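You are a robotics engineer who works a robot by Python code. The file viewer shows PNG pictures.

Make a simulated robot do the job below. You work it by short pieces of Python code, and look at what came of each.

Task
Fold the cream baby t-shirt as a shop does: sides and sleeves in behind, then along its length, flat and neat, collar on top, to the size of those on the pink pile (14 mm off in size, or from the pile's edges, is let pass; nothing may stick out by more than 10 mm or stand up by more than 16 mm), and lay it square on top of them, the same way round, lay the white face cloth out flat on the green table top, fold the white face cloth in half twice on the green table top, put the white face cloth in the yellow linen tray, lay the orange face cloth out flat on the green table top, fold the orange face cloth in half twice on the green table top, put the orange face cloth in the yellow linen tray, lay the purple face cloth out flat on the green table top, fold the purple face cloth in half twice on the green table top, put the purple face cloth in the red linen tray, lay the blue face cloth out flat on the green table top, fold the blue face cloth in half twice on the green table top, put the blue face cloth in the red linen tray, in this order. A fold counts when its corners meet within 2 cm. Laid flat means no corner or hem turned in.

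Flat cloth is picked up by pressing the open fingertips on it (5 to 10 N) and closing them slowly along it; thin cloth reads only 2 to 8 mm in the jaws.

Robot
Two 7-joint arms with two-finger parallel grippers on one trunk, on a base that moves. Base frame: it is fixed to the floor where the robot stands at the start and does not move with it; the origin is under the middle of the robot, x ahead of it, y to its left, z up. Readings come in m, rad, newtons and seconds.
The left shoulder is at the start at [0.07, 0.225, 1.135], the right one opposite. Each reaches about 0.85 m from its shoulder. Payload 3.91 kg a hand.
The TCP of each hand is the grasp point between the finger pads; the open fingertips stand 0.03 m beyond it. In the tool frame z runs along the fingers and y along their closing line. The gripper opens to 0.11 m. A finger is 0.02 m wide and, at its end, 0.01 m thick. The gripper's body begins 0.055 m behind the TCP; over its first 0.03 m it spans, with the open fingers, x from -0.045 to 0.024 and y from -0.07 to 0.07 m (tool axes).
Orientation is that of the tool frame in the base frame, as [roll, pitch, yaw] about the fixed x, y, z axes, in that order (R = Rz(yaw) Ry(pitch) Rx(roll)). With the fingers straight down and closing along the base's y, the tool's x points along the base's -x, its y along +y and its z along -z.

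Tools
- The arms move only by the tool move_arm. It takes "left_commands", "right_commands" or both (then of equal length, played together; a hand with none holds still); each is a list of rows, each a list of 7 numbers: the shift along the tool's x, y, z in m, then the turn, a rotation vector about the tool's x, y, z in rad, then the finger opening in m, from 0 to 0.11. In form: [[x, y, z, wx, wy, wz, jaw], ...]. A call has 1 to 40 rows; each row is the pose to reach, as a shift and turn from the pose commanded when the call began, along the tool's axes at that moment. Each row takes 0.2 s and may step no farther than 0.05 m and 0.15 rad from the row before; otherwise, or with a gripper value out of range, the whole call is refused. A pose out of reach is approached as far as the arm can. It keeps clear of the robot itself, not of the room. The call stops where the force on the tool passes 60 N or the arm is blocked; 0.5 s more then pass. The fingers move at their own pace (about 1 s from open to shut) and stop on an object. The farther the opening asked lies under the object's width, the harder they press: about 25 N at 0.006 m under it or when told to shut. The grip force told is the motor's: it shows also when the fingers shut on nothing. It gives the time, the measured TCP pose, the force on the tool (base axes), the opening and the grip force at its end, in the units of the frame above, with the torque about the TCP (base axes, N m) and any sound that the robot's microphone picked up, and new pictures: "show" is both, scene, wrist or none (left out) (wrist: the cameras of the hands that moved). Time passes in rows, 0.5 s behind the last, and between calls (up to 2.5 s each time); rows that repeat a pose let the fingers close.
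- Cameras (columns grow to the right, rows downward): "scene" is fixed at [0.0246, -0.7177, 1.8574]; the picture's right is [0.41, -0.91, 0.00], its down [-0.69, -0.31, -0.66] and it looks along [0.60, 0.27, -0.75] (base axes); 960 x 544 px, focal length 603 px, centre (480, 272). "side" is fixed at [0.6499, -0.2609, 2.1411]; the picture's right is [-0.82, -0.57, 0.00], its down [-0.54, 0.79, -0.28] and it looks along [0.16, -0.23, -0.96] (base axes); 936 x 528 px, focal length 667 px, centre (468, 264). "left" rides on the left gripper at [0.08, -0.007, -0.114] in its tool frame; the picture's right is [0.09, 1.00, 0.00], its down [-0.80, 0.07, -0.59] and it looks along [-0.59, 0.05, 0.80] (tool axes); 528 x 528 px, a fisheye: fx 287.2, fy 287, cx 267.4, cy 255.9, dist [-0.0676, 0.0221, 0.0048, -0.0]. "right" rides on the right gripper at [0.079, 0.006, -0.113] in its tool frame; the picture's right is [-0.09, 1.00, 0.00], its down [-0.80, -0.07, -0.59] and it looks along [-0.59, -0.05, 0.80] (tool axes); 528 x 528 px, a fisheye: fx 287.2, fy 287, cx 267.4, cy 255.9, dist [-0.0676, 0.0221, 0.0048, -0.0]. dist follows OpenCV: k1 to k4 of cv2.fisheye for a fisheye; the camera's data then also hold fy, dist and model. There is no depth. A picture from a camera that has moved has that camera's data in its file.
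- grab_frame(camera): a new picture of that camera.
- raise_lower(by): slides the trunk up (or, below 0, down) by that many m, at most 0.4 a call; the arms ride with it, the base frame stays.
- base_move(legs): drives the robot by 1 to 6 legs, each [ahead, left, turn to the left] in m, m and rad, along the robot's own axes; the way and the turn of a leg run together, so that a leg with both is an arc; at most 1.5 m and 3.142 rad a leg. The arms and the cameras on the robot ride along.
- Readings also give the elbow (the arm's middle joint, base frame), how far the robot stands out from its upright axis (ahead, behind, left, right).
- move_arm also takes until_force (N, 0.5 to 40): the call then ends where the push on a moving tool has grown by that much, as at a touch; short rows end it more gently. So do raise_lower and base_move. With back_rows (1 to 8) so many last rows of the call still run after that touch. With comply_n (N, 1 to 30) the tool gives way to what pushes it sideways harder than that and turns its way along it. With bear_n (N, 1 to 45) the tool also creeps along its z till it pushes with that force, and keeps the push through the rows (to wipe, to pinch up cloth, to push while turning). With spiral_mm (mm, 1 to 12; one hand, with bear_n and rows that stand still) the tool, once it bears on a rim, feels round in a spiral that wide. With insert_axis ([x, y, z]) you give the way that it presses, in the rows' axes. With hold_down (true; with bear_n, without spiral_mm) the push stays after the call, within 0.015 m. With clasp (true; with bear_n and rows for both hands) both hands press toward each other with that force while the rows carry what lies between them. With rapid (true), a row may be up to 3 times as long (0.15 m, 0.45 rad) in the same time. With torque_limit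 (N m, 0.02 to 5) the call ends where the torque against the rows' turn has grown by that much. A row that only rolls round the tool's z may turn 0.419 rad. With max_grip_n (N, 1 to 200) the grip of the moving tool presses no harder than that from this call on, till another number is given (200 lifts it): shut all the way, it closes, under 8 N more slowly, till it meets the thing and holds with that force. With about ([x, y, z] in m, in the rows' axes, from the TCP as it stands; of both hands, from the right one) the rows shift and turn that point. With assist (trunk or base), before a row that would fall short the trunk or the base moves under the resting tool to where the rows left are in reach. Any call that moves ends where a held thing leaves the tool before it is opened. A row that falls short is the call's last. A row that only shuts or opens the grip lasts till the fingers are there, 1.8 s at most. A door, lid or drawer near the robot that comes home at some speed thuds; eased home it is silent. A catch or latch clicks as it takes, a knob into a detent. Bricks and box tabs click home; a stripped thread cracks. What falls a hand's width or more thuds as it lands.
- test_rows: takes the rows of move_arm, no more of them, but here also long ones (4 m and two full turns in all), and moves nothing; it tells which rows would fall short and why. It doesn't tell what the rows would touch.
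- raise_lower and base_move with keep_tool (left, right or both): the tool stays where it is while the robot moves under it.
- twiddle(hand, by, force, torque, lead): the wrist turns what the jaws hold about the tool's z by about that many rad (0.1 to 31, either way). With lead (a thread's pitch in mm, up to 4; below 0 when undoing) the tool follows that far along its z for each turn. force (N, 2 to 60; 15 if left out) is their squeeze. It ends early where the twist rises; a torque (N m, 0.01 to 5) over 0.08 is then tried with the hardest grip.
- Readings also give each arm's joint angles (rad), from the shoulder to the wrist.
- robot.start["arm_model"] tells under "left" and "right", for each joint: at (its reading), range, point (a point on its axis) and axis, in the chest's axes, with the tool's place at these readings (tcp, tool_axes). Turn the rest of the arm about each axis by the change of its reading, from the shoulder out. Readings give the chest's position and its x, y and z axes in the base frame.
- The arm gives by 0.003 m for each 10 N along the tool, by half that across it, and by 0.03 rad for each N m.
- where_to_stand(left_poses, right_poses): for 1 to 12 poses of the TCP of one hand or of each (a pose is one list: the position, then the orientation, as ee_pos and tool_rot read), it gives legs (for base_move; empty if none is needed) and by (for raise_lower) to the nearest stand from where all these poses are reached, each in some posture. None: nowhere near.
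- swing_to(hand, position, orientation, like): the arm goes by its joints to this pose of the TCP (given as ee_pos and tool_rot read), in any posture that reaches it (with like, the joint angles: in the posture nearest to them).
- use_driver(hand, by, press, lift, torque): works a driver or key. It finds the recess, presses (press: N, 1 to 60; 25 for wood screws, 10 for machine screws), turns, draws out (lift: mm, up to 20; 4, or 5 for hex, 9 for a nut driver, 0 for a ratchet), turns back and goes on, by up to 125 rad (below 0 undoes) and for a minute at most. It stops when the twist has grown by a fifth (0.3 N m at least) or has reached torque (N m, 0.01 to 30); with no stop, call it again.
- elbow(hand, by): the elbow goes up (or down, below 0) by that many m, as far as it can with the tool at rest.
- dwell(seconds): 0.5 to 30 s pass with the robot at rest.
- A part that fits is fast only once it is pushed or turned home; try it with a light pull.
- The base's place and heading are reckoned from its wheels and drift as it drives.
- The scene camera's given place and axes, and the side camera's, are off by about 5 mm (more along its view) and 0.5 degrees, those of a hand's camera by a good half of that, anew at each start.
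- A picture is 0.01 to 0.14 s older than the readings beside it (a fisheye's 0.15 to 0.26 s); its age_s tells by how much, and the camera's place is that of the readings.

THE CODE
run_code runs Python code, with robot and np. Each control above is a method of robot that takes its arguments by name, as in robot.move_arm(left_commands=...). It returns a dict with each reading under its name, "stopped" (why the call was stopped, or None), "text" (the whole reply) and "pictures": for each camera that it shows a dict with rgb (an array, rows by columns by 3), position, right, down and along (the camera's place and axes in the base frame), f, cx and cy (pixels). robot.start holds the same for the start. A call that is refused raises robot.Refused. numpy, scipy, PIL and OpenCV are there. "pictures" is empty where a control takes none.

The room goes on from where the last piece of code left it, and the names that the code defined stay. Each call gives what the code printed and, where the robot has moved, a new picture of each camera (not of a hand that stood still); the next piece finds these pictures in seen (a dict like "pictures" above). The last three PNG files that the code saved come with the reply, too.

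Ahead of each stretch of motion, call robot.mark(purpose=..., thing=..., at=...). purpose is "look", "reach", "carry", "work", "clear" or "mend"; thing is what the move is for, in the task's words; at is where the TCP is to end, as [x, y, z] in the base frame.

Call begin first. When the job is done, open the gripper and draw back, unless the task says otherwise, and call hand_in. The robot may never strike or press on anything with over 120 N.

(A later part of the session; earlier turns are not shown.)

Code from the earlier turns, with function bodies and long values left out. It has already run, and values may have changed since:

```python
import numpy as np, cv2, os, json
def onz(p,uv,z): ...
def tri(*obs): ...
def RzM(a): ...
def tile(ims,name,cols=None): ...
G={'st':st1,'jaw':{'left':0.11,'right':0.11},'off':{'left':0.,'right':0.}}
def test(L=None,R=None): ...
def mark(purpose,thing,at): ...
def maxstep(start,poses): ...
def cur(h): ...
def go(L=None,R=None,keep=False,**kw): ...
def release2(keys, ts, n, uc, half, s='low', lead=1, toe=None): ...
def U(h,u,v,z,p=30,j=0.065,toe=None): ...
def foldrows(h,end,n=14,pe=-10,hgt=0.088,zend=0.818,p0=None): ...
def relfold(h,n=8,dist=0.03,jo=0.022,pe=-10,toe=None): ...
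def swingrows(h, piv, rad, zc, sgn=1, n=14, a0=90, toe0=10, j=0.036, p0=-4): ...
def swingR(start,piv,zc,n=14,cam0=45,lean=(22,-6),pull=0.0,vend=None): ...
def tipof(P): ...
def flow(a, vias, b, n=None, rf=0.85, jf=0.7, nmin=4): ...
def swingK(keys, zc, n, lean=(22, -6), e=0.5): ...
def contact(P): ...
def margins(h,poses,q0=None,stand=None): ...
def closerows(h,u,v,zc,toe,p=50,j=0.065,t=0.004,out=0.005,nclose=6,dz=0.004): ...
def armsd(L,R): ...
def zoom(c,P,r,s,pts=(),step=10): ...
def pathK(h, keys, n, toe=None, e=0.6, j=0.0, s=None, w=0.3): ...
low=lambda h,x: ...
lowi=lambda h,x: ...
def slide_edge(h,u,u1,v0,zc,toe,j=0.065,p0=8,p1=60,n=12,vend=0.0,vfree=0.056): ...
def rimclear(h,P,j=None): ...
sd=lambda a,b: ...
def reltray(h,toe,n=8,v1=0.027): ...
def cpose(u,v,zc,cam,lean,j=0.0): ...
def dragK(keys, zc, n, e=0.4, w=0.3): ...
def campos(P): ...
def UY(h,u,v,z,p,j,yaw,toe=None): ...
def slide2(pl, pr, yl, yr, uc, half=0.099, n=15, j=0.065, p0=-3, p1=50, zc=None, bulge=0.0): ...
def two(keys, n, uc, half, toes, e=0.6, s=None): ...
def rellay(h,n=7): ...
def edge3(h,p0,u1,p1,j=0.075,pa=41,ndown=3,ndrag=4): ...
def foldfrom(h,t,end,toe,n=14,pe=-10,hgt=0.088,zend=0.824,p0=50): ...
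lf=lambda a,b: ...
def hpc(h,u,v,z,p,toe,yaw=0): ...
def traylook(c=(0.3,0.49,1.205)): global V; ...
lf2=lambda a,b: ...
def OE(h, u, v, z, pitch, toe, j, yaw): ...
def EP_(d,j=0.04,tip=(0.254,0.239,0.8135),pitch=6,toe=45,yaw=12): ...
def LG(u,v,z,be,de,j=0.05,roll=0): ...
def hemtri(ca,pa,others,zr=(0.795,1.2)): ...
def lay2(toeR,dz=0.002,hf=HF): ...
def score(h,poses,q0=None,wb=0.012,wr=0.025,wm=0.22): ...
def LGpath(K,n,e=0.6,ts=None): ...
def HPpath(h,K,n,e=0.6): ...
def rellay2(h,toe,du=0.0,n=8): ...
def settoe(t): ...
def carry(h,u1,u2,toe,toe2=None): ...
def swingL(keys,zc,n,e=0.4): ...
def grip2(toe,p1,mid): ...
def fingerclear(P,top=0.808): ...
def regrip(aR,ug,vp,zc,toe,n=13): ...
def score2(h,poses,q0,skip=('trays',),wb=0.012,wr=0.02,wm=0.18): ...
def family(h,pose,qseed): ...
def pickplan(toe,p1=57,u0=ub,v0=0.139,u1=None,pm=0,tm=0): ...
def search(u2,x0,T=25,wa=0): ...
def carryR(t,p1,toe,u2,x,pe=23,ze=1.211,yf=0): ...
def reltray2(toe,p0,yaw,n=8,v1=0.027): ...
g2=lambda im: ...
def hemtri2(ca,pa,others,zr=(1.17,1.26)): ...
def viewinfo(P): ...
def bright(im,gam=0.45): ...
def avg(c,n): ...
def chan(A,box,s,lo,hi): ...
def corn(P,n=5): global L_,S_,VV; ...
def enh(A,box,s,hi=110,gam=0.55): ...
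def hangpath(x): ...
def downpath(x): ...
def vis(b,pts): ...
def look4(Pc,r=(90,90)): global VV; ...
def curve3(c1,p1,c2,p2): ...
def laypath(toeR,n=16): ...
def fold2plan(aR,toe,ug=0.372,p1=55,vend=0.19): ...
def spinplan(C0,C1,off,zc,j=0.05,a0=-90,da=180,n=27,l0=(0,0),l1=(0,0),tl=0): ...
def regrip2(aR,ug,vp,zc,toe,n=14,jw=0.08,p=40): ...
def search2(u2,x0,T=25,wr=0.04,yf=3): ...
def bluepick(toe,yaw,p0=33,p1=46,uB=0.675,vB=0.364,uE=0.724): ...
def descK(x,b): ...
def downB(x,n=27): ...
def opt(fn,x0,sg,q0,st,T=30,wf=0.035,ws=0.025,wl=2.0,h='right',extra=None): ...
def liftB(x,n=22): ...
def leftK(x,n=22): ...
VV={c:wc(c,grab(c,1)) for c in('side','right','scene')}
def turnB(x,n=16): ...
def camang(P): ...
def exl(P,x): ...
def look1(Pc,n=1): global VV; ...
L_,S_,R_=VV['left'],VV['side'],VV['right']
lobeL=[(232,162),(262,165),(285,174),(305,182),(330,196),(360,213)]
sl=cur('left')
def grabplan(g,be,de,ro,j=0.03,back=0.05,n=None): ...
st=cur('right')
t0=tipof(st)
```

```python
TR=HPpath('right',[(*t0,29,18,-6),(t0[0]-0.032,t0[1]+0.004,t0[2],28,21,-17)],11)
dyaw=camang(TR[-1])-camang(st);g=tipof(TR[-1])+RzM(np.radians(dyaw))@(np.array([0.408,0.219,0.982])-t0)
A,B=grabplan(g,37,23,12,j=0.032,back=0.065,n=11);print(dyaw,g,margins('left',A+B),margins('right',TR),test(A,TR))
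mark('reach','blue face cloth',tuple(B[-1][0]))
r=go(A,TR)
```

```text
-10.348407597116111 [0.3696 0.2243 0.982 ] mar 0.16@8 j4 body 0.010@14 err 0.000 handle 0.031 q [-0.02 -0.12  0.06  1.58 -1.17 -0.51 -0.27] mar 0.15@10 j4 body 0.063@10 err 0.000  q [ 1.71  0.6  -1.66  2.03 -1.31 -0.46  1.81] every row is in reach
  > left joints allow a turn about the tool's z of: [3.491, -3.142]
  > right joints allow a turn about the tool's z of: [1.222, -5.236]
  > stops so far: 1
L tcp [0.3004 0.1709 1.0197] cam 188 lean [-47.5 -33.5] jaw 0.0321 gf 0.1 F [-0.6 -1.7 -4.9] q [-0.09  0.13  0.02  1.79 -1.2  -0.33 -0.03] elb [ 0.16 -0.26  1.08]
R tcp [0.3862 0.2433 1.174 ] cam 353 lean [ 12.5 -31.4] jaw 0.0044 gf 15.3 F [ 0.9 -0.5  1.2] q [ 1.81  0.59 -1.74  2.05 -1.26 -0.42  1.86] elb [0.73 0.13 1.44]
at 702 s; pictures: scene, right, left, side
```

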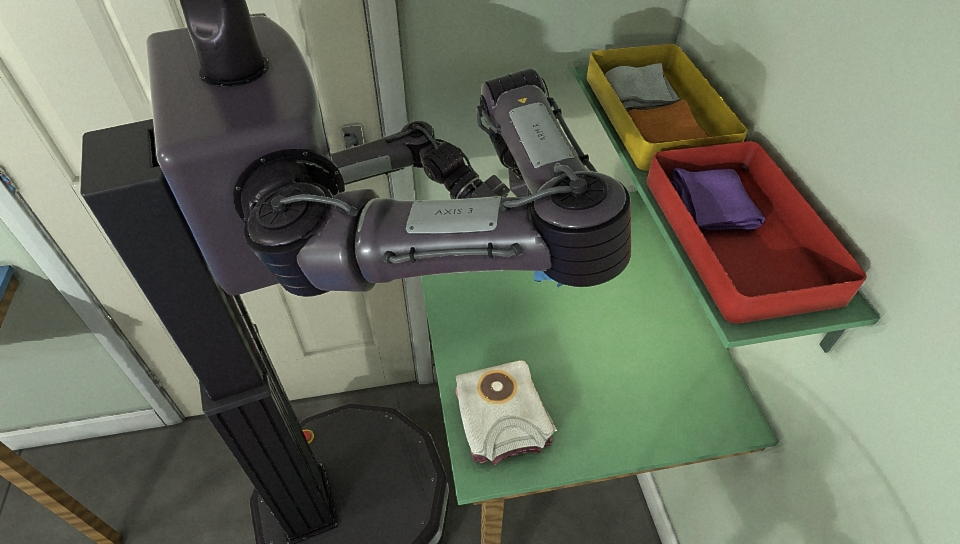

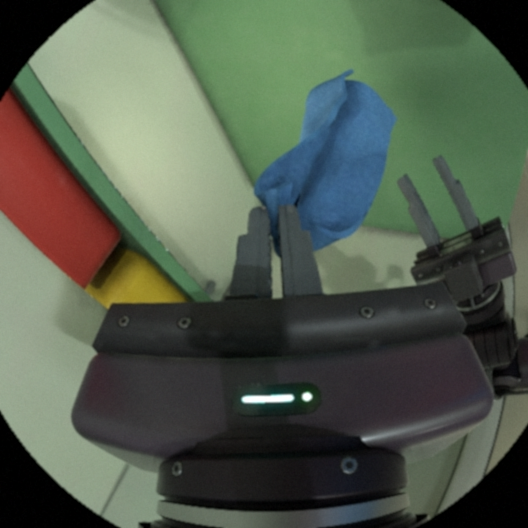

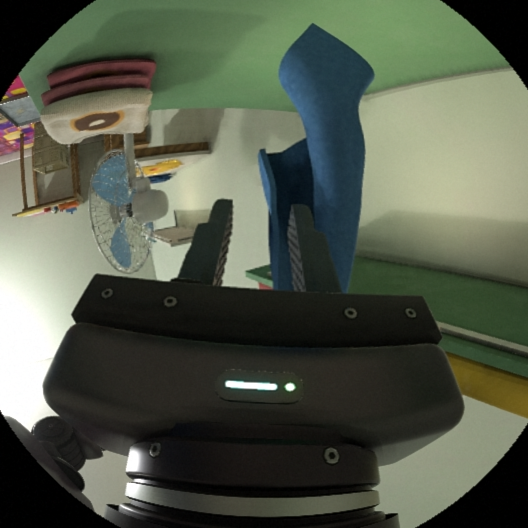

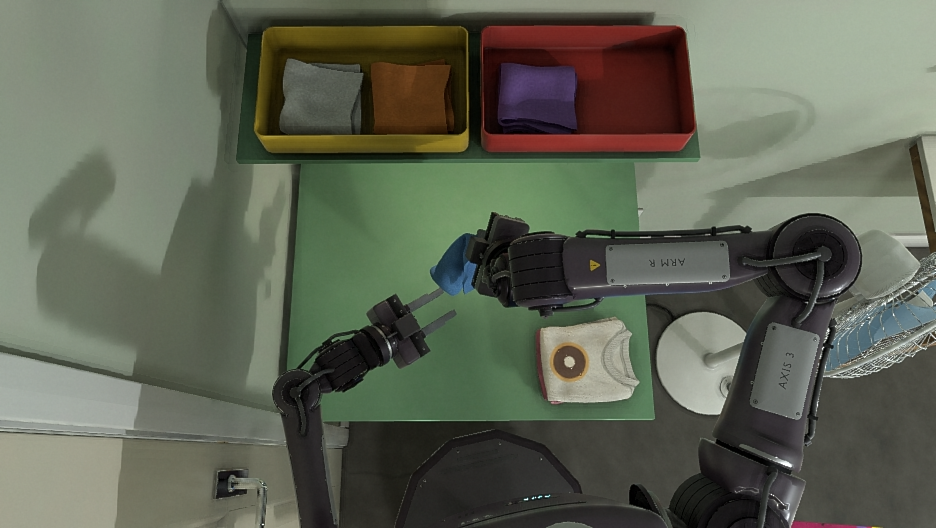

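```python
look1(g)
```

```text
at 705 s; pictures: c.png
```

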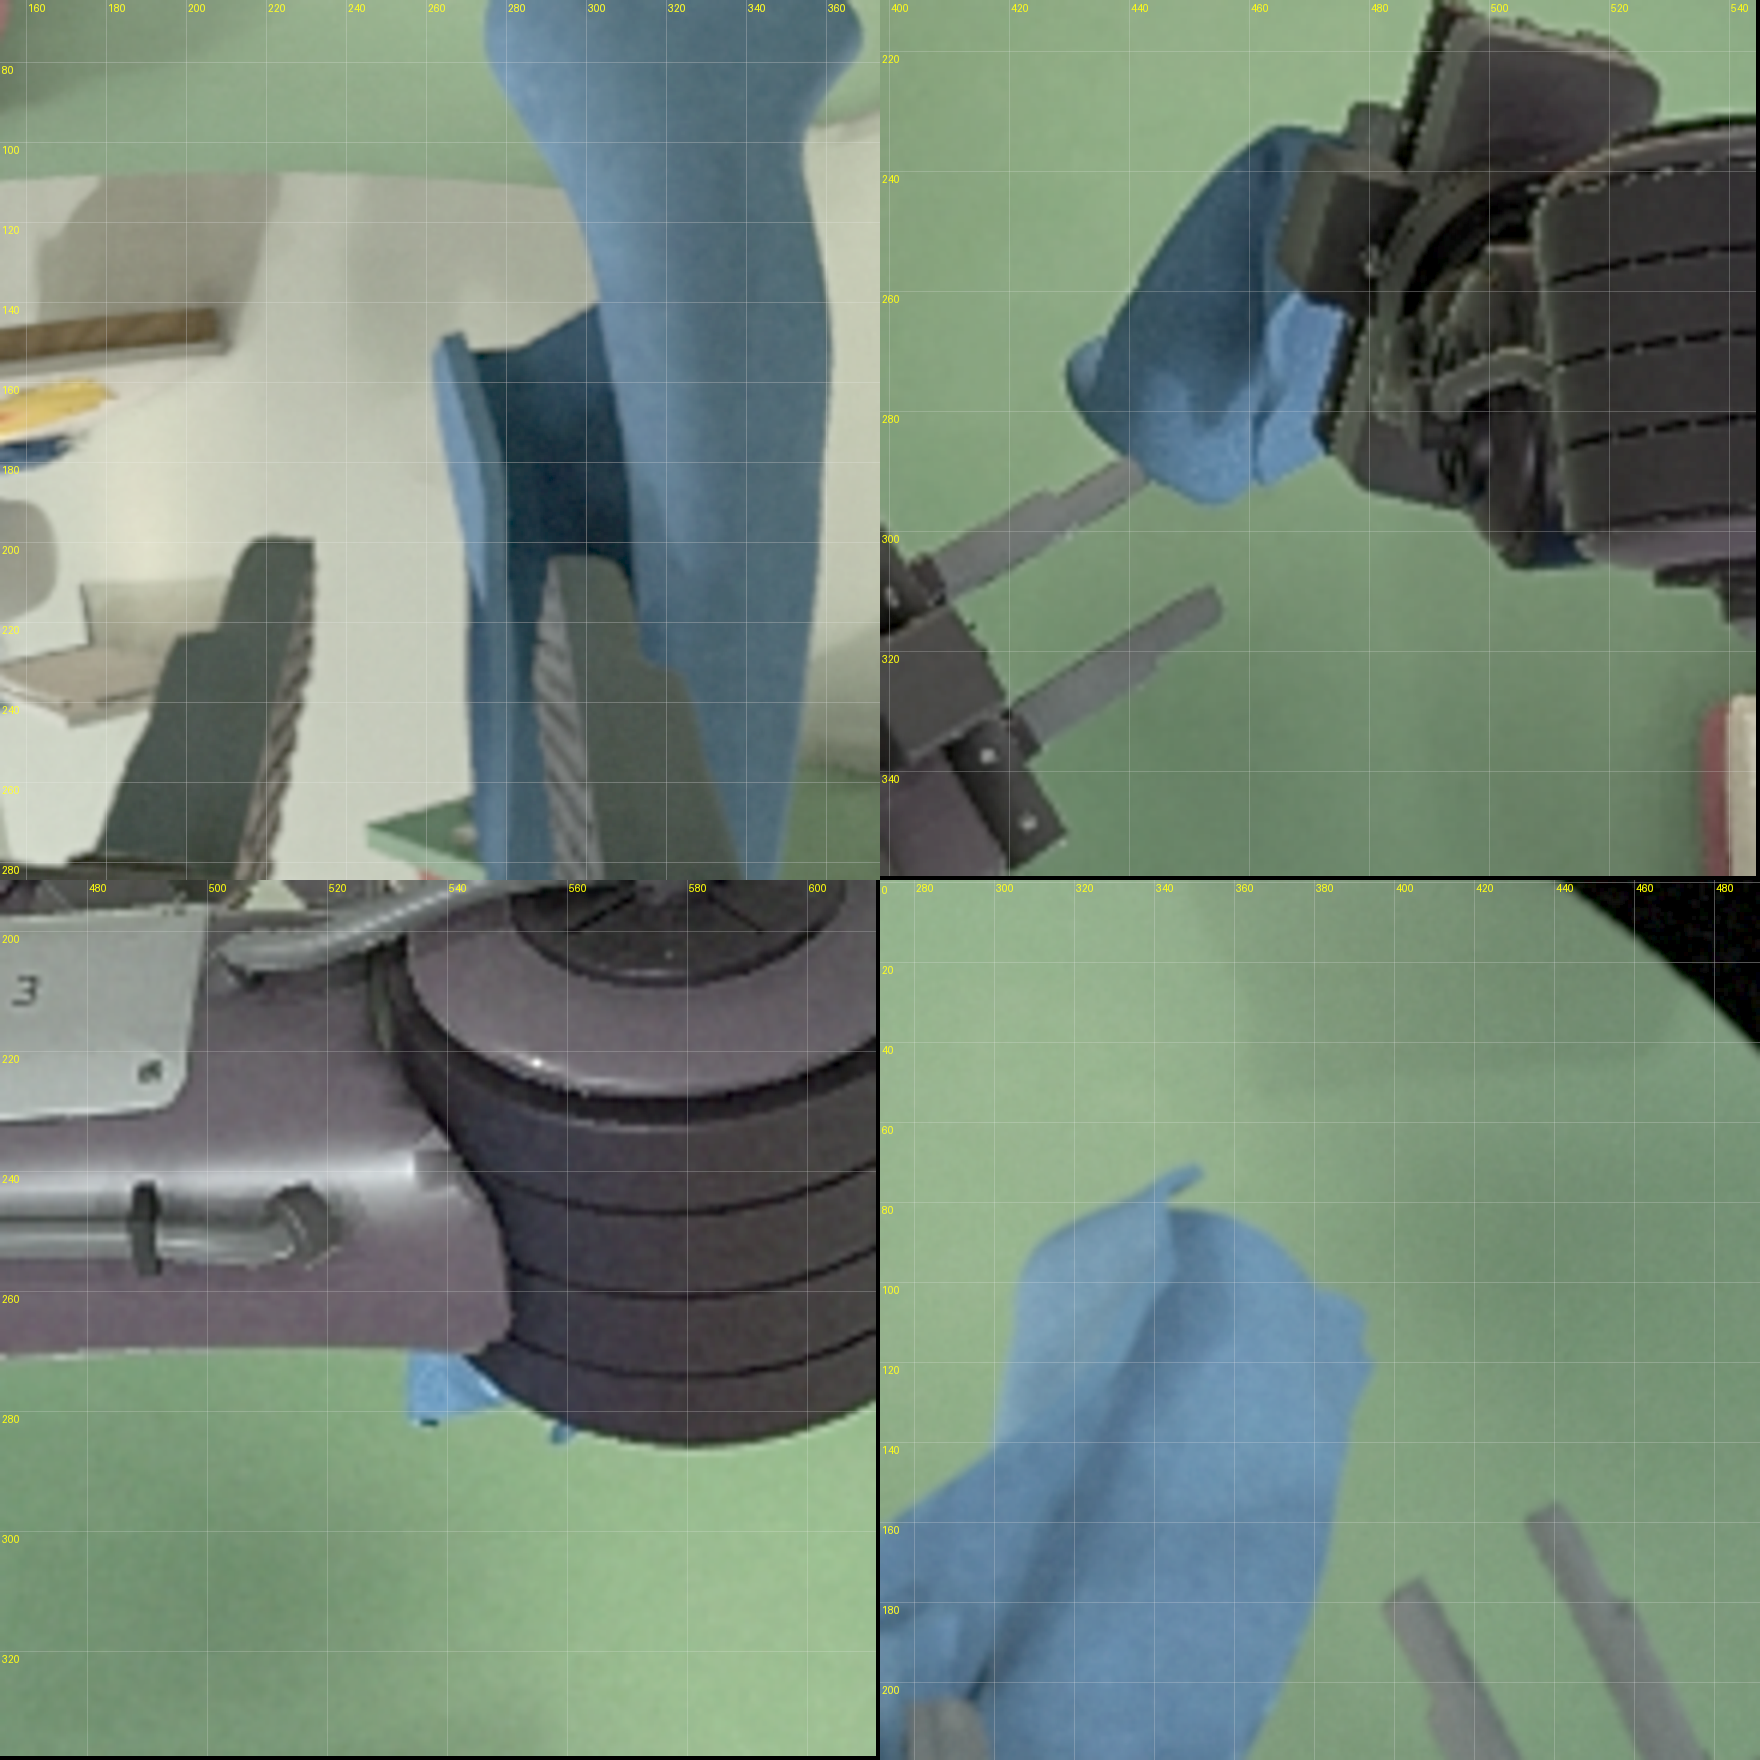

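```python
L_,S_,R_=VV['left'],VV['side'],VV['right']
Cc_,e_=tri((L_,(267,148)),(S_,(462,292.5)),(R_,(395,121)));print(Cc_,e_)
hemR=[(395,121),(390,131),(386,150),(381,175),(373,195),(362,214),(345,228)]
curve3(L_,[(267,148),(272,163),(277,182),(279,205),(279,240)],R_,hemR)
Pl=cur('left');print('in tool',Pl[1].T@(Cc_-tipof(Pl)))
print(onz(S_,(472,287),0.962),onz(S_,(455,295),0.9),onz(S_,(455,295),0.95))
```

```text
[0.3489 0.2157 0.9639] [np.float64(0.00041031195844802896), np.float64(0.0009810577807022004), np.float64(0.0009804203049468847)]
(267, 148) [395. 121.] [0.348  0.2156 0.9637] 0.0004
(272, 163) [393. 126.] [0.3474 0.2175 0.9748] 0.0001
(277, 182) [390. 133.] [0.3465 0.2192 0.9887] 0.0001
(279, 205) [388. 140.] [0.347  0.2188 1.005 ] 0.0
(279, 240) [386. 151.] [0.3499 0.2175 1.0301] 0.0001
in tool [0.0267 0.0013 0.0522]
[0.368  0.2262 0.962 ] [0.3364 0.2262 0.9   ] [0.3371 0.2142 0.95  ]
at 705 s; pictures: none, as the robot has not moved
```

```python
g=np.array([0.3695,0.2272,0.979]);p0=tipof(cur('left'))
B=[LG(*(p0+(g-p0)*s),37-1*s,23,0.028,12-2*s) for s in (0.14,0.38,0.64,0.86,0.97,1.0)]
B+=[LG(*g,36,23,0.0,10)]
print(margins('left',B))
r=go(B,None)
look1(g)
```

```text
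mar 0.28@0 j4 body 0.039@5 err 0.000  q [ 0.02  0.03 -0.09  1.57 -1.08 -0.39 -0.14]
  > left joints allow a turn about the tool's z of: [4.189, -1.047]
  > stops so far: 1
L tcp [0.3473 0.2116 0.9906] cam 192 lean [-48.4 -32.5] jaw 0.0030 gf 24.9 F [-0.7 -1.1 -4.7] q [ 0.02  0.05 -0.1   1.58 -1.08 -0.37 -0.12] elb [ 0.18 -0.22  1.08]
R tcp [0.3861 0.2438 1.174 ] cam 353 lean [ 12.5 -31.3] jaw 0.0044 gf 15.2 F [-1.7 -1.1  0.9] q [ 1.81  0.58 -1.74  2.05 -1.26 -0.42  1.86] elb [0.73 0.13 1.44]
at 707 s; pictures: scene, left, side, c.png
```

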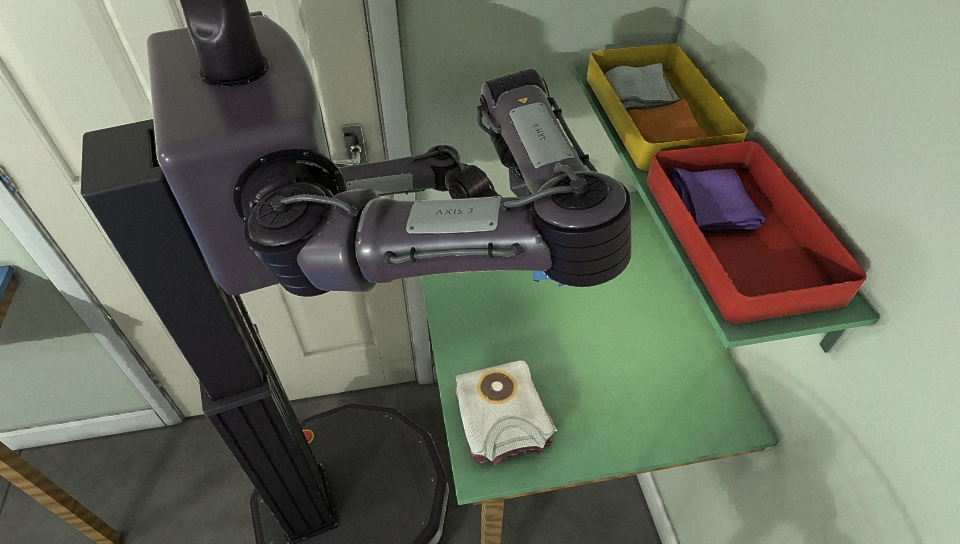

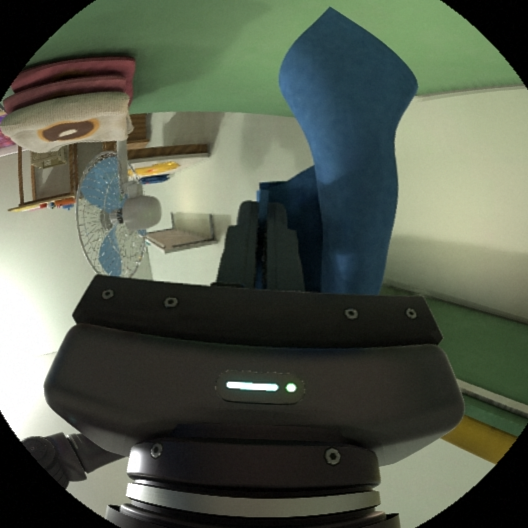

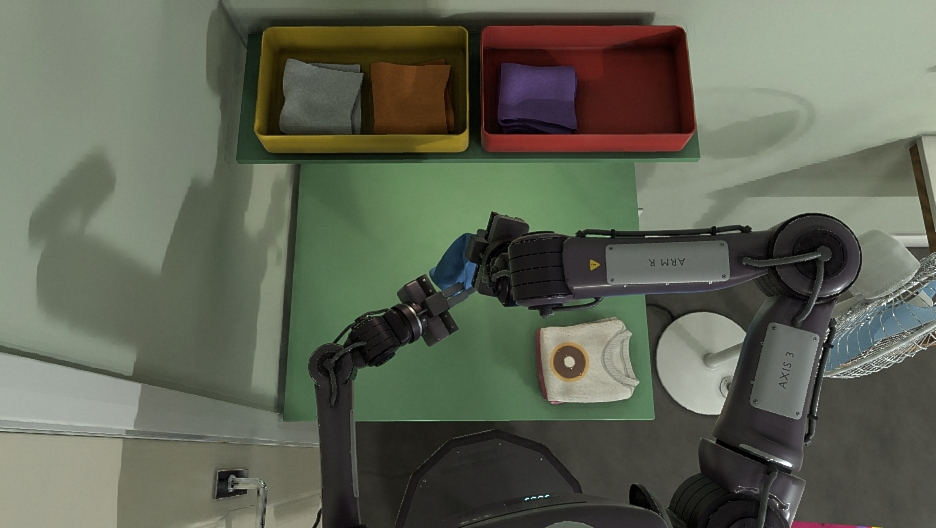

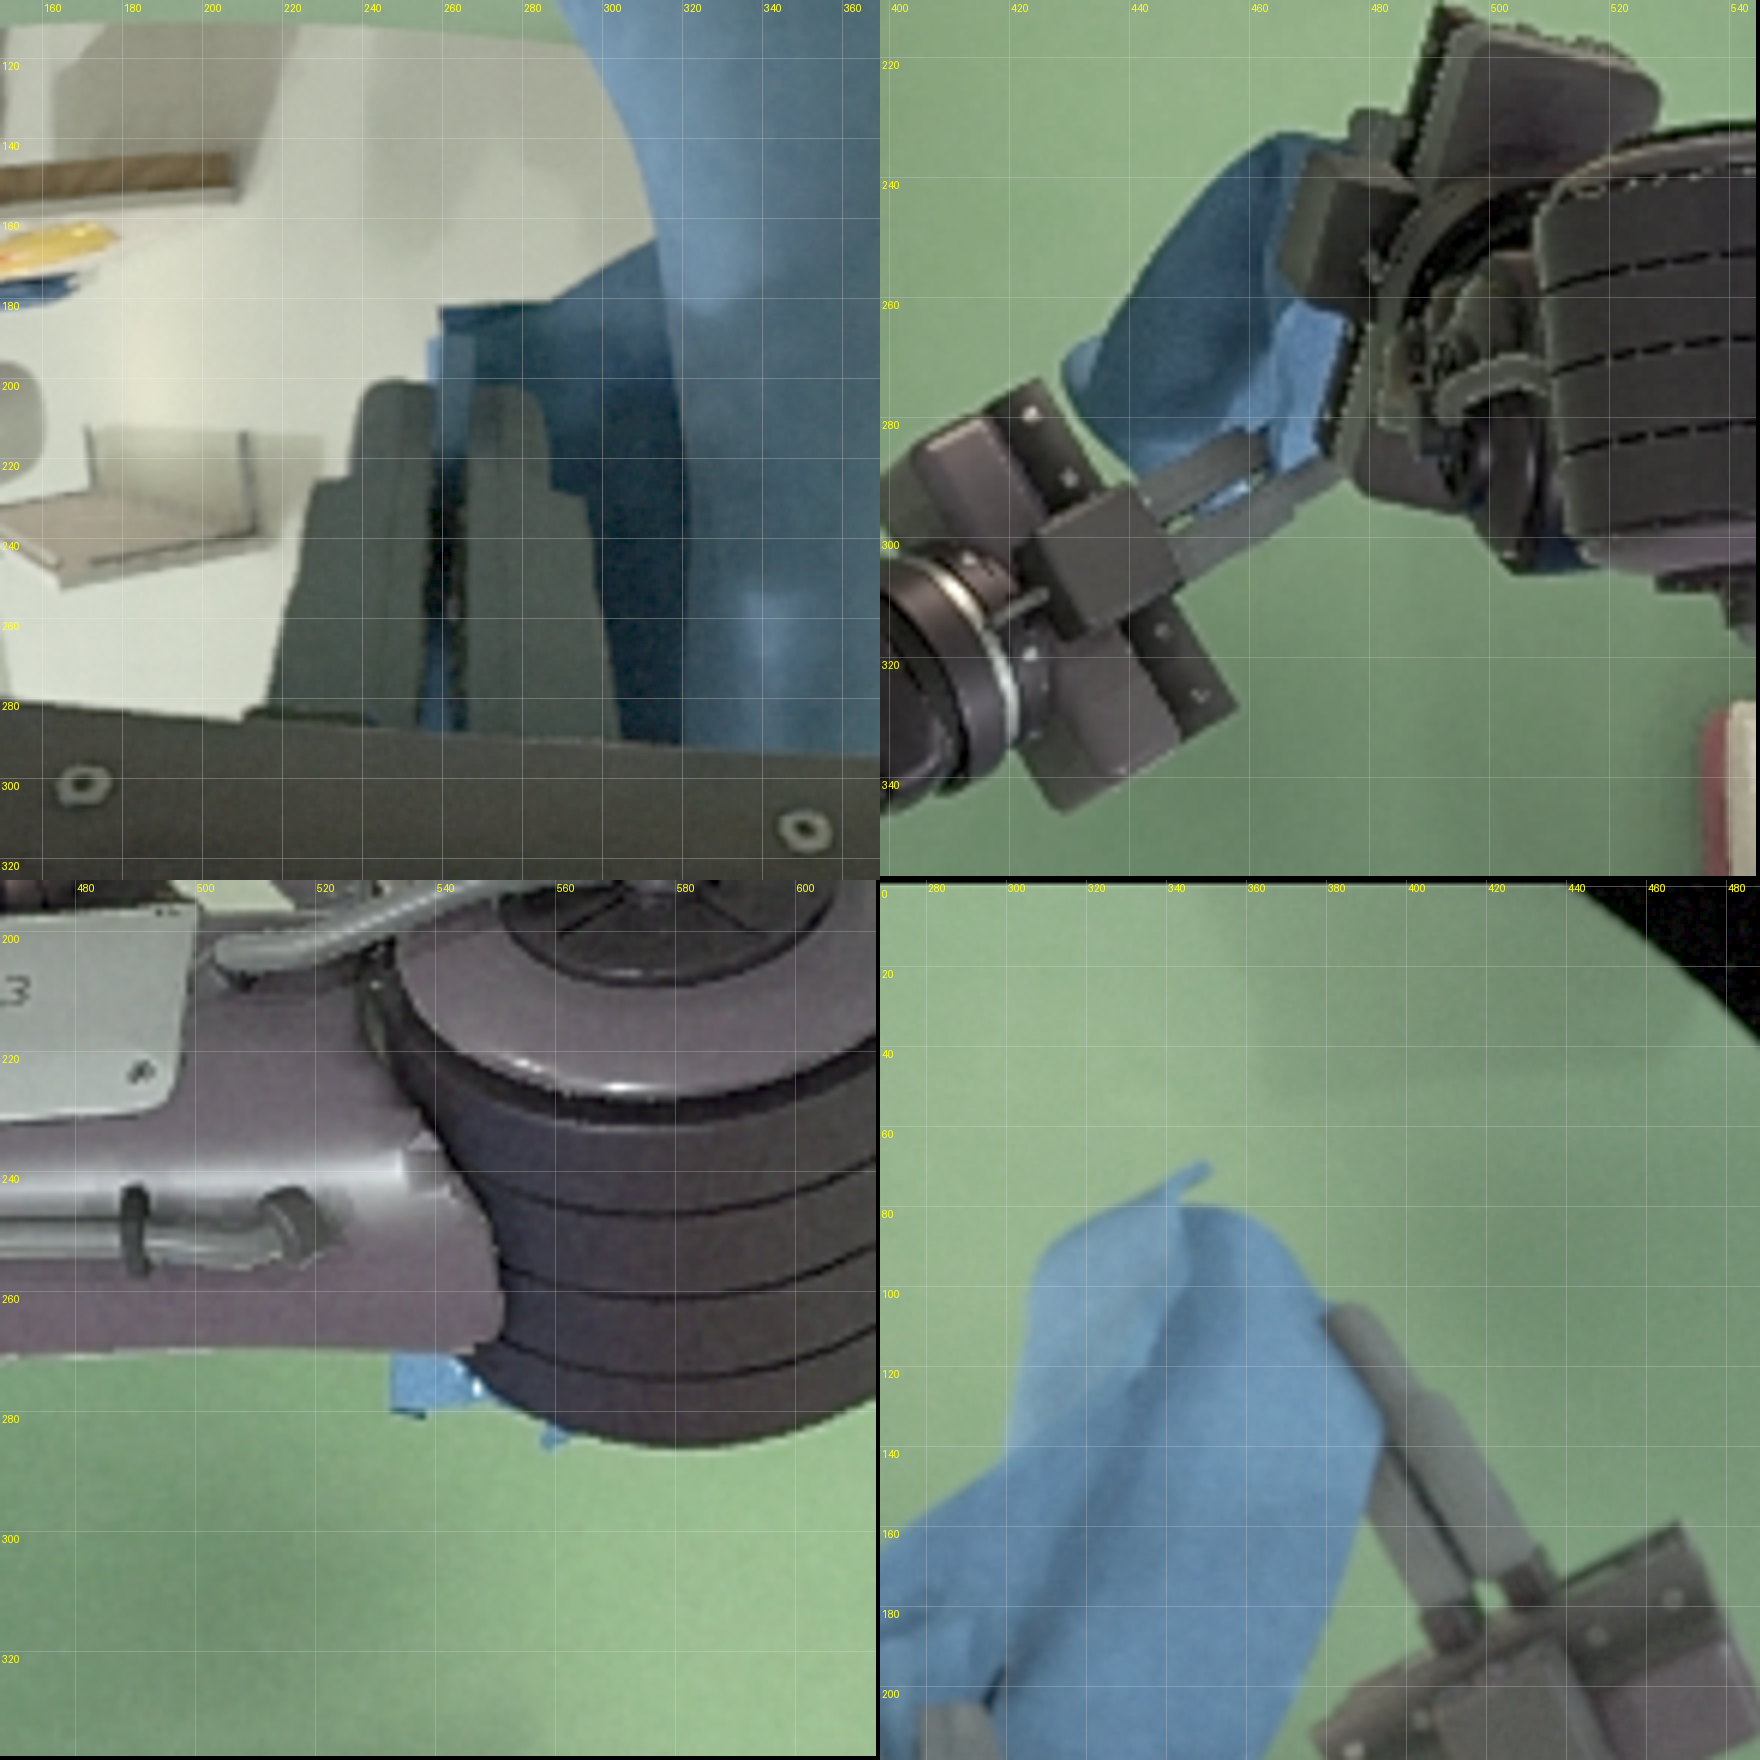

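```python
tl=tipof(cur('left'));tr=tipof(cur('right'));ql0=np.array(G['st']['left_joint angles']);q0=np.array(G['st']['right_joint angles'])
UL,UR=0.192,0.384
def sprd(x,n=22):
    return LGpath([(*tl,36,23,10),tuple(x[:6]),(UL,0.29,1.063,90,60,89)],n)
for mid in ((0.293,0.215,1.015,78,16.5,50),(0.28,0.23,1.01,66,30,50),(0.27,0.24,1.015,62,36,50),(0.27,0.24,1.015,58,30,55)):
    SL_=sprd(mid);print(mid,margins('left',SL_),maxstep(cur('left'),SL_))
for toe_ in (6,12,18):
    SR_=HPpath('right',[(*tr,28,21,-17),(0.398,0.268,1.115,30,(21+toe_)/2,-6),(UR,0.29,1.028,30,toe_,0)],22)
    UL_,UR_=UL,UR
    LL,LR=laypath(toe_)
    print(toe_,margins('right',SR_),'|',margins('right',SR_+LR))
print(np.round([np.linalg.norm(tipof(a)-tipof(b)) for a,b in zip(SL_,SR_)],3),armsd(SL_,SR_).min())
```

```text
(0.293, 0.215, 1.015, 78, 16.5, 50) mar 0.32@9 j1 body -0.008@14 err 0.000  q [ 0.26 -0.05 -0.23  1.81  0.13 -1.55 -1.66] 0.7855921741315981
(0.28, 0.23, 1.01, 66, 30, 50) mar 0.31@21 j1 body 0.019@21 err 0.000  q [ 0.31 -0.09 -0.04  1.77 -0.78 -1.56 -0.95] 0.5745005285868648
(0.27, 0.24, 1.015, 62, 36, 50) mar 0.19@21 j4 body 0.021@21 err 0.000 handle 0.033 q [ 0.4  -0.11  0.04  1.68 -1.28 -1.57 -0.52] 0.5403478704243175
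(0.27, 0.24, 1.015, 58, 30, 55) mar 0.23@21 j4 body 0.020@21 err 0.000 handle 0.029 q [ 0.39 -0.1   0.04  1.69 -1.24 -1.57 -0.55] 0.560956324387487
6 mar 0.21@0 j4 body 0.056@21 err 0.000  q [ 1.6   0.46 -1.91  1.77 -1.08 -0.55  1.44] | mar 0.21@0 j4 body 0.033@37 err 0.000 pile 0.045 q [ 0.93  0.06 -2.27  1.6  -0.92 -1.45  1.77]
12 mar 0.22@0 j4 body 0.062@21 err 0.000  q [ 1.58  0.57 -1.91  1.83 -0.93 -0.55  1.3 ] | mar 0.07@37 j2 body 0.035@37 err 0.000 pile 0.033 q [ 1.05  0.07 -2.5   1.7  -0.29 -1.42  1.37]
18 mar 0.22@0 j4 body 0.063@0 err 0.000  q [ 1.55  0.68 -1.91  1.87 -0.77 -0.53  1.15] | mar 0.01@37 j2 body 0.045@37 err 0.000 pile 0.021 q [ 0.83  0.24 -2.55  1.63  1.07 -1.2   0.06]
[0.172 0.171 0.169 0.167 0.166 0.164 0.163 0.163 0.163 0.164 0.165 0.166 0.168 0.169 0.172 0.174 0.178 0.181 0.185 0.189 0.192 0.195] 0.125
at 707 s; pictures: none, as the robot has not moved
```

```python
LL,LR=laypath(6)
E=[U('left',0.19,0.024,0.802,41,0.075,-1),U('left',0.19,0.012,0.802,54,0.07,-1),U('left',0.19,0,0.802,67,0.06,-1)]
Fq=foldfrom('left',np.array([0.19,-0.005,0.804]),(0.185,0.194),-1,16,p0=67)
for mid in ((0.28,0.23,1.01,66,30,50),(0.28,0.225,1.012,70,24,50),(0.275,0.22,1.012,72,20,50),(0.27,0.225,1.015,74,22,50)):
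    SL_=sprd(mid);print(mid,margins('left',SL_),'\n    ',margins('left',SL_+LL),'\n    ',margins('left',SL_+LL+E+Fq))
```

```text
(0.28, 0.23, 1.01, 66, 30, 50) mar 0.31@21 j1 body 0.019@21 err 0.000  q [ 0.31 -0.09 -0.04  1.77 -0.78 -1.56 -0.95] 
     mar 0.31@21 j1 body 0.019@21 err 0.000 wall -0.039 handle 0.030 q [-0.36  0.78 -0.92  1.84  0.56 -0.43 -1.01] 
     mar 0.24@53 j4 body 0.019@21 err 0.000 wall -0.057 handle 0.024 q [ 0.52  0.02 -0.16  0.85 -1.11 -1.5  -0.56]
(0.28, 0.225, 1.012, 70, 24, 50) mar 0.33@21 j1 body 0.019@21 err 0.000  q [ 0.27 -0.07 -0.11  1.8  -0.43 -1.56 -1.22] 
     mar 0.33@21 j1 body 0.019@21 err 0.000 wall 0.011 q [-0.55  0.63 -0.64  1.85  0.42 -0.37 -1.18] 
     mar 0.33@21 j1 body 0.019@21 err 0.000 wall -0.008 q [ 0.39 -0.03 -0.12  1.03 -0.66 -1.6  -1.01]
(0.275, 0.22, 1.012, 72, 20, 50) mar 0.34@21 j1 body 0.020@21 err 0.000  q [ 0.26 -0.07 -0.14  1.81 -0.27 -1.55 -1.35] 
     mar 0.34@21 j1 body 0.020@21 err 0.000 wall 0.048 q [-0.64  0.51 -0.49  1.85  0.32 -0.34 -1.29] 
     mar 0.34@21 j1 body 0.020@21 err 0.000 wall 0.032 q [ 0.36 -0.04 -0.14  1.07 -0.44 -1.61 -1.2 ]
(0.27, 0.225, 1.015, 74, 22, 50) mar 0.34@21 j1 body 0.020@21 err 0.000  q [ 0.26 -0.07 -0.14  1.81 -0.27 -1.55 -1.35] 
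     mar 0.34@21 j1 body 0.020@21 err 0.000 wall 0.046 q [-0.64  0.51 -0.5   1.85  0.32 -0.34 -1.28] 
     mar 0.34@21 j1 body 0.020@21 err 0.000 wall 0.030 q [ 0.36 -0.04 -0.14  1.07 -0.45 -1.61 -1.19]
at 707 s; pictures: none, as the robot has not moved
```

```python
for mid in ((0.275,0.22,1.012,76,18,50),(0.272,0.22,1.014,79,18,50),(0.268,0.22,1.016,81,18,52)):
    SL_=sprd(mid);print(mid,margins('left',SL_),'\n    ',margins('left',SL_+LL),'\n    ',margins('left',SL_+LL+E+Fq))
```

```text
(0.275, 0.22, 1.012, 76, 18, 50) mar 0.35@21 j1 body 0.013@14 err 0.000  q [ 0.25 -0.06 -0.19  1.82 -0.06 -1.55 -1.51] 
     mar 0.35@21 j1 body 0.013@14 err 0.000  q [-0.73  0.31 -0.3   1.86  0.16 -0.31 -1.45] 
     mar 0.31@43 j0 body 0.013@14 err 0.000  q [ 0.34 -0.05 -0.18  1.1  -0.16 -1.62 -1.44]
(0.272, 0.22, 1.014, 79, 18, 50) mar 0.35@9 j1 body 0.007@14 err 0.000  q [ 0.25 -0.05 -0.2   1.82 -0.01 -1.55 -1.55] 
     mar 0.35@9 j1 body 0.007@14 err 0.000  q [-0.74  0.26 -0.26  1.86  0.12 -0.31 -1.49] 
     mar 0.29@43 j0 body 0.007@14 err 0.000  q [ 0.33 -0.05 -0.19  1.11 -0.1  -1.62 -1.49]
(0.268, 0.22, 1.016, 81, 18, 52) mar 0.34@9 j1 body 0.006@12 err 0.000  q [ 0.25 -0.05 -0.21  1.82  0.01 -1.55 -1.56] 
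     mar 0.34@9 j1 body 0.006@12 err 0.000  q [-0.74  0.24 -0.24  1.86  0.11 -0.31 -1.51] 
     mar 0.29@43 j0 body 0.006@12 err 0.000  q [ 0.33 -0.05 -0.2   1.11 -0.07 -1.62 -1.51]
at 707 s; pictures: none, as the robot has not moved
```

```python
SL_=sprd((0.275,0.22,1.012,76.5,18,50),20)
SR_=HPpath('right',[(*tr,28,21,-17),(0.398,0.268,1.115,30,13,-6),(UR,0.29,1.028,30,6,0)],20)
print(np.round([np.linalg.norm(tipof(a)-tipof(b)) for a,b in zip(SL_,SR_)],3),maxstep(cur('left'),SL_),margins('right',SR_))
settoe(6)
mark('work','blue face cloth',tuple(SR_[-1][0]))
r=go(SL_,SR_)
```

```text
[0.173 0.171 0.17  0.169 0.167 0.166 0.166 0.165 0.166 0.167 0.169 0.17  0.171 0.172 0.175 0.178 0.183 0.187 0.192 0.195] 0.8375459810180199 mar 0.21@0 j4 body 0.056@19 err 0.000  q [ 1.6   0.46 -1.91  1.77 -1.08 -0.54  1.44]
  > left joints allow a turn about the tool's z of: [2.618, -5.76]
  > right joints allow a turn about the tool's z of: [1.745, -4.887]
  > stops so far: 1
L tcp [0.192  0.2733 1.0898] cam 181 lean [  0.2 -30.4] jaw 0.0030 gf 24.8 F [-1.2 -1.2 -3.5] q [ 0.24 -0.05 -0.19  1.84 -0.06 -1.55 -1.51] elb [ 0.19 -0.15  1.1 ]
R tcp [0.3871 0.2746 1.0541] cam 3 lean [  6.1 -29.8] jaw 0.0044 gf 15.5 F [-0.8  0.4  0.1] q [ 1.62  0.45 -1.93  1.78 -1.09 -0.54  1.46] elb [0.69 0.15 1.39]
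at 712 s; pictures: scene, right, left, side
```

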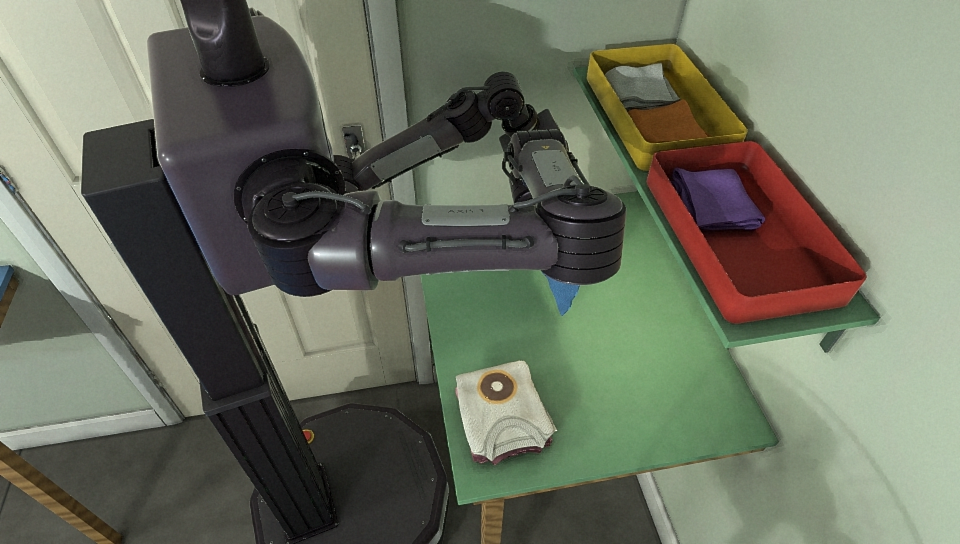

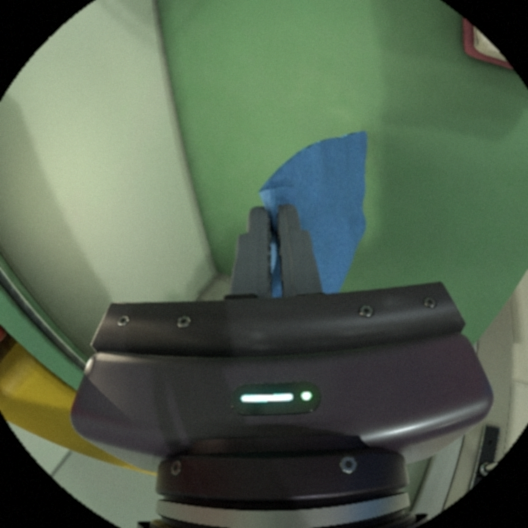

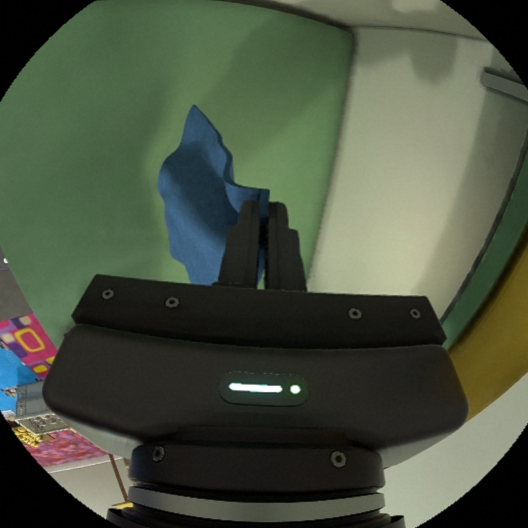

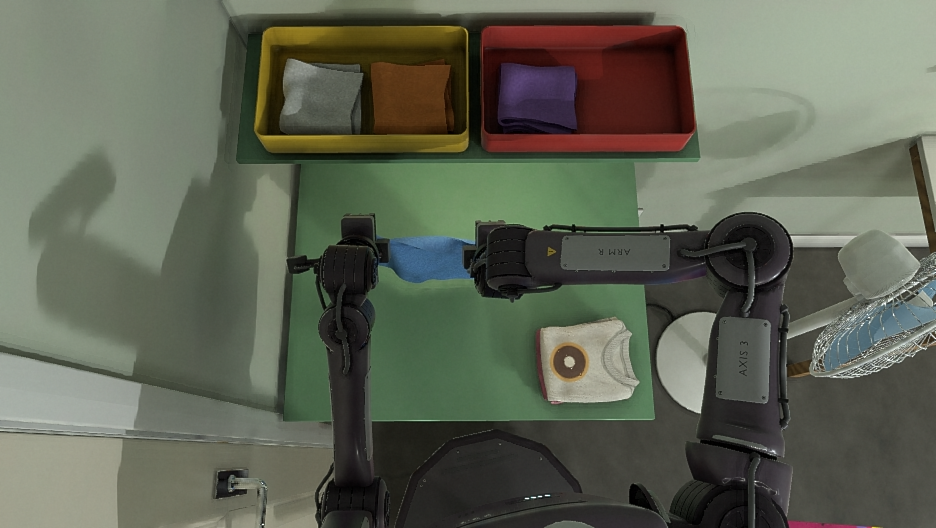

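```python
look1(np.array([0.29,0.29,0.96]))
```

```text
at 714 s; pictures: c.png
```

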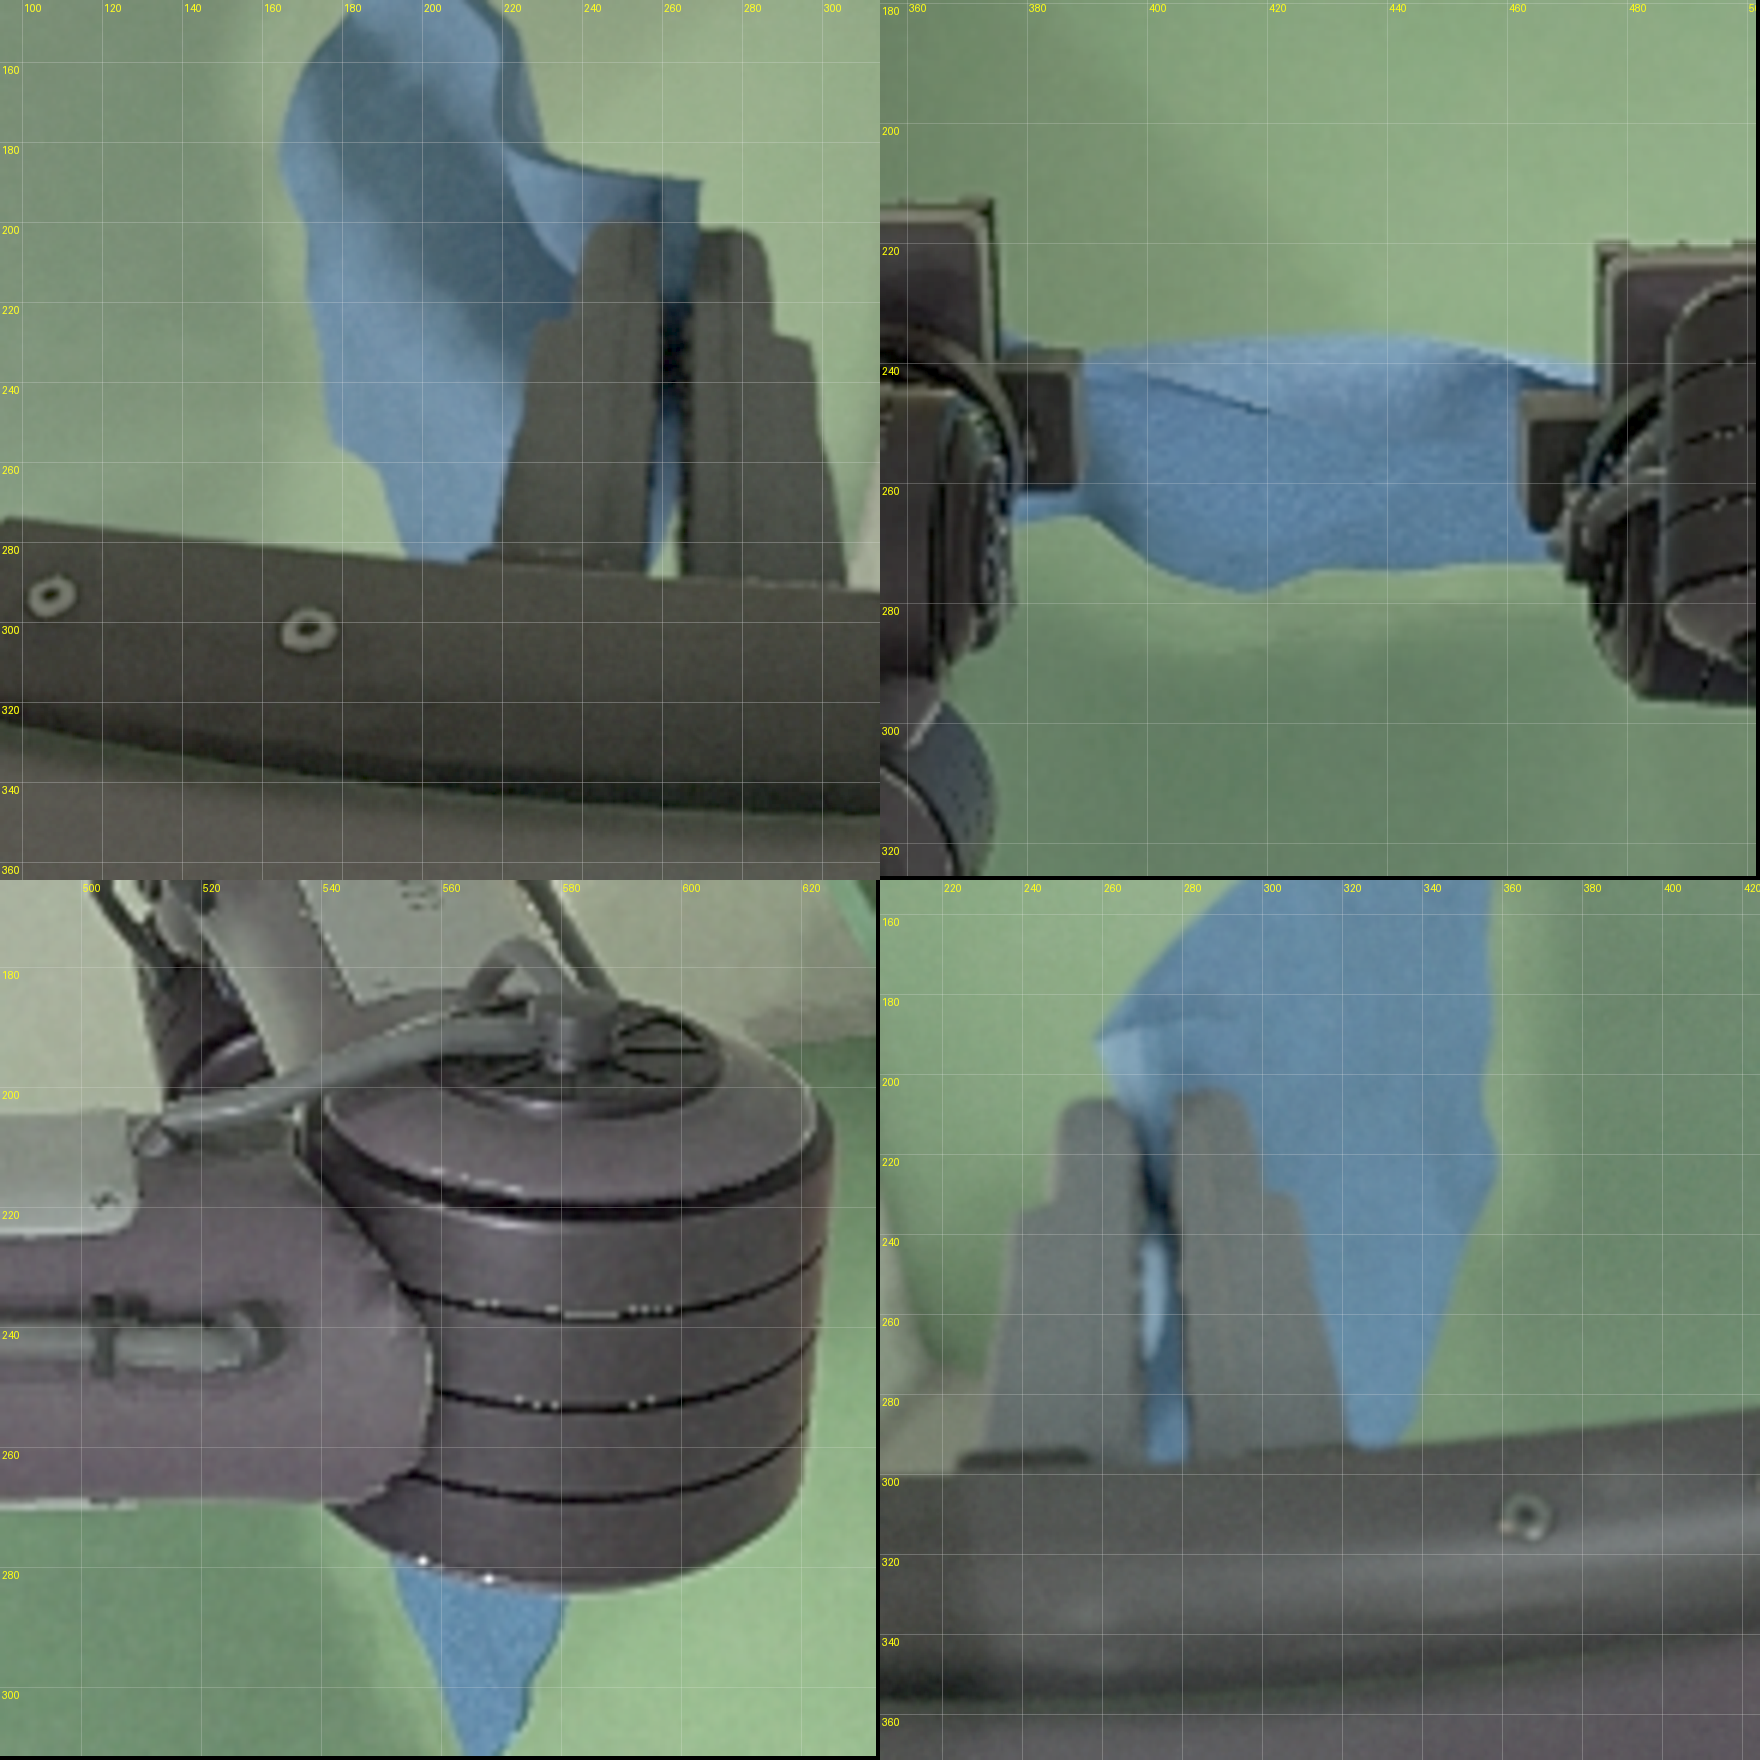

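```python
tile([bright(zoom(VV['left'],np.array([0.25,0.28,0.85]),110,4,step=20),0.55),bright(zoom(VV['right'],np.array([0.33,0.28,0.85]),110,4,step=20),0.6),bright(zoom(VV['scene'],np.array([0.38,0.28,0.85]),44,10,step=10),0.7)],'c.png',2)
UL,UR=0.187,0.390
LL,LR=laypath(6)
# widen over the first rows
for i in range(4):
    w=1-(i+1)/5
    LL[i]=(LL[i][0]+[0.005*w,0,0],*LL[i][1:]);LR[i]=(LR[i][0]-[0.006*w,0,0],*LR[i][1:])
print(margins('left',LL),margins('right',LR),maxstep(cur('left'),LL),maxstep(cur('right'),LR),sep='\n')
```

```text
mar 0.37@0 j1 body 0.028@0 err 0.000  q [-0.74  0.27 -0.25  1.86  0.11 -0.31 -1.48]
mar 0.28@15 j2 body 0.034@15 err 0.000 pile 0.045 q [ 0.93  0.07 -2.29  1.61 -0.92 -1.45  1.78]
0.6775762823977385
0.635936434050879
at 714 s; pictures: c.png
```

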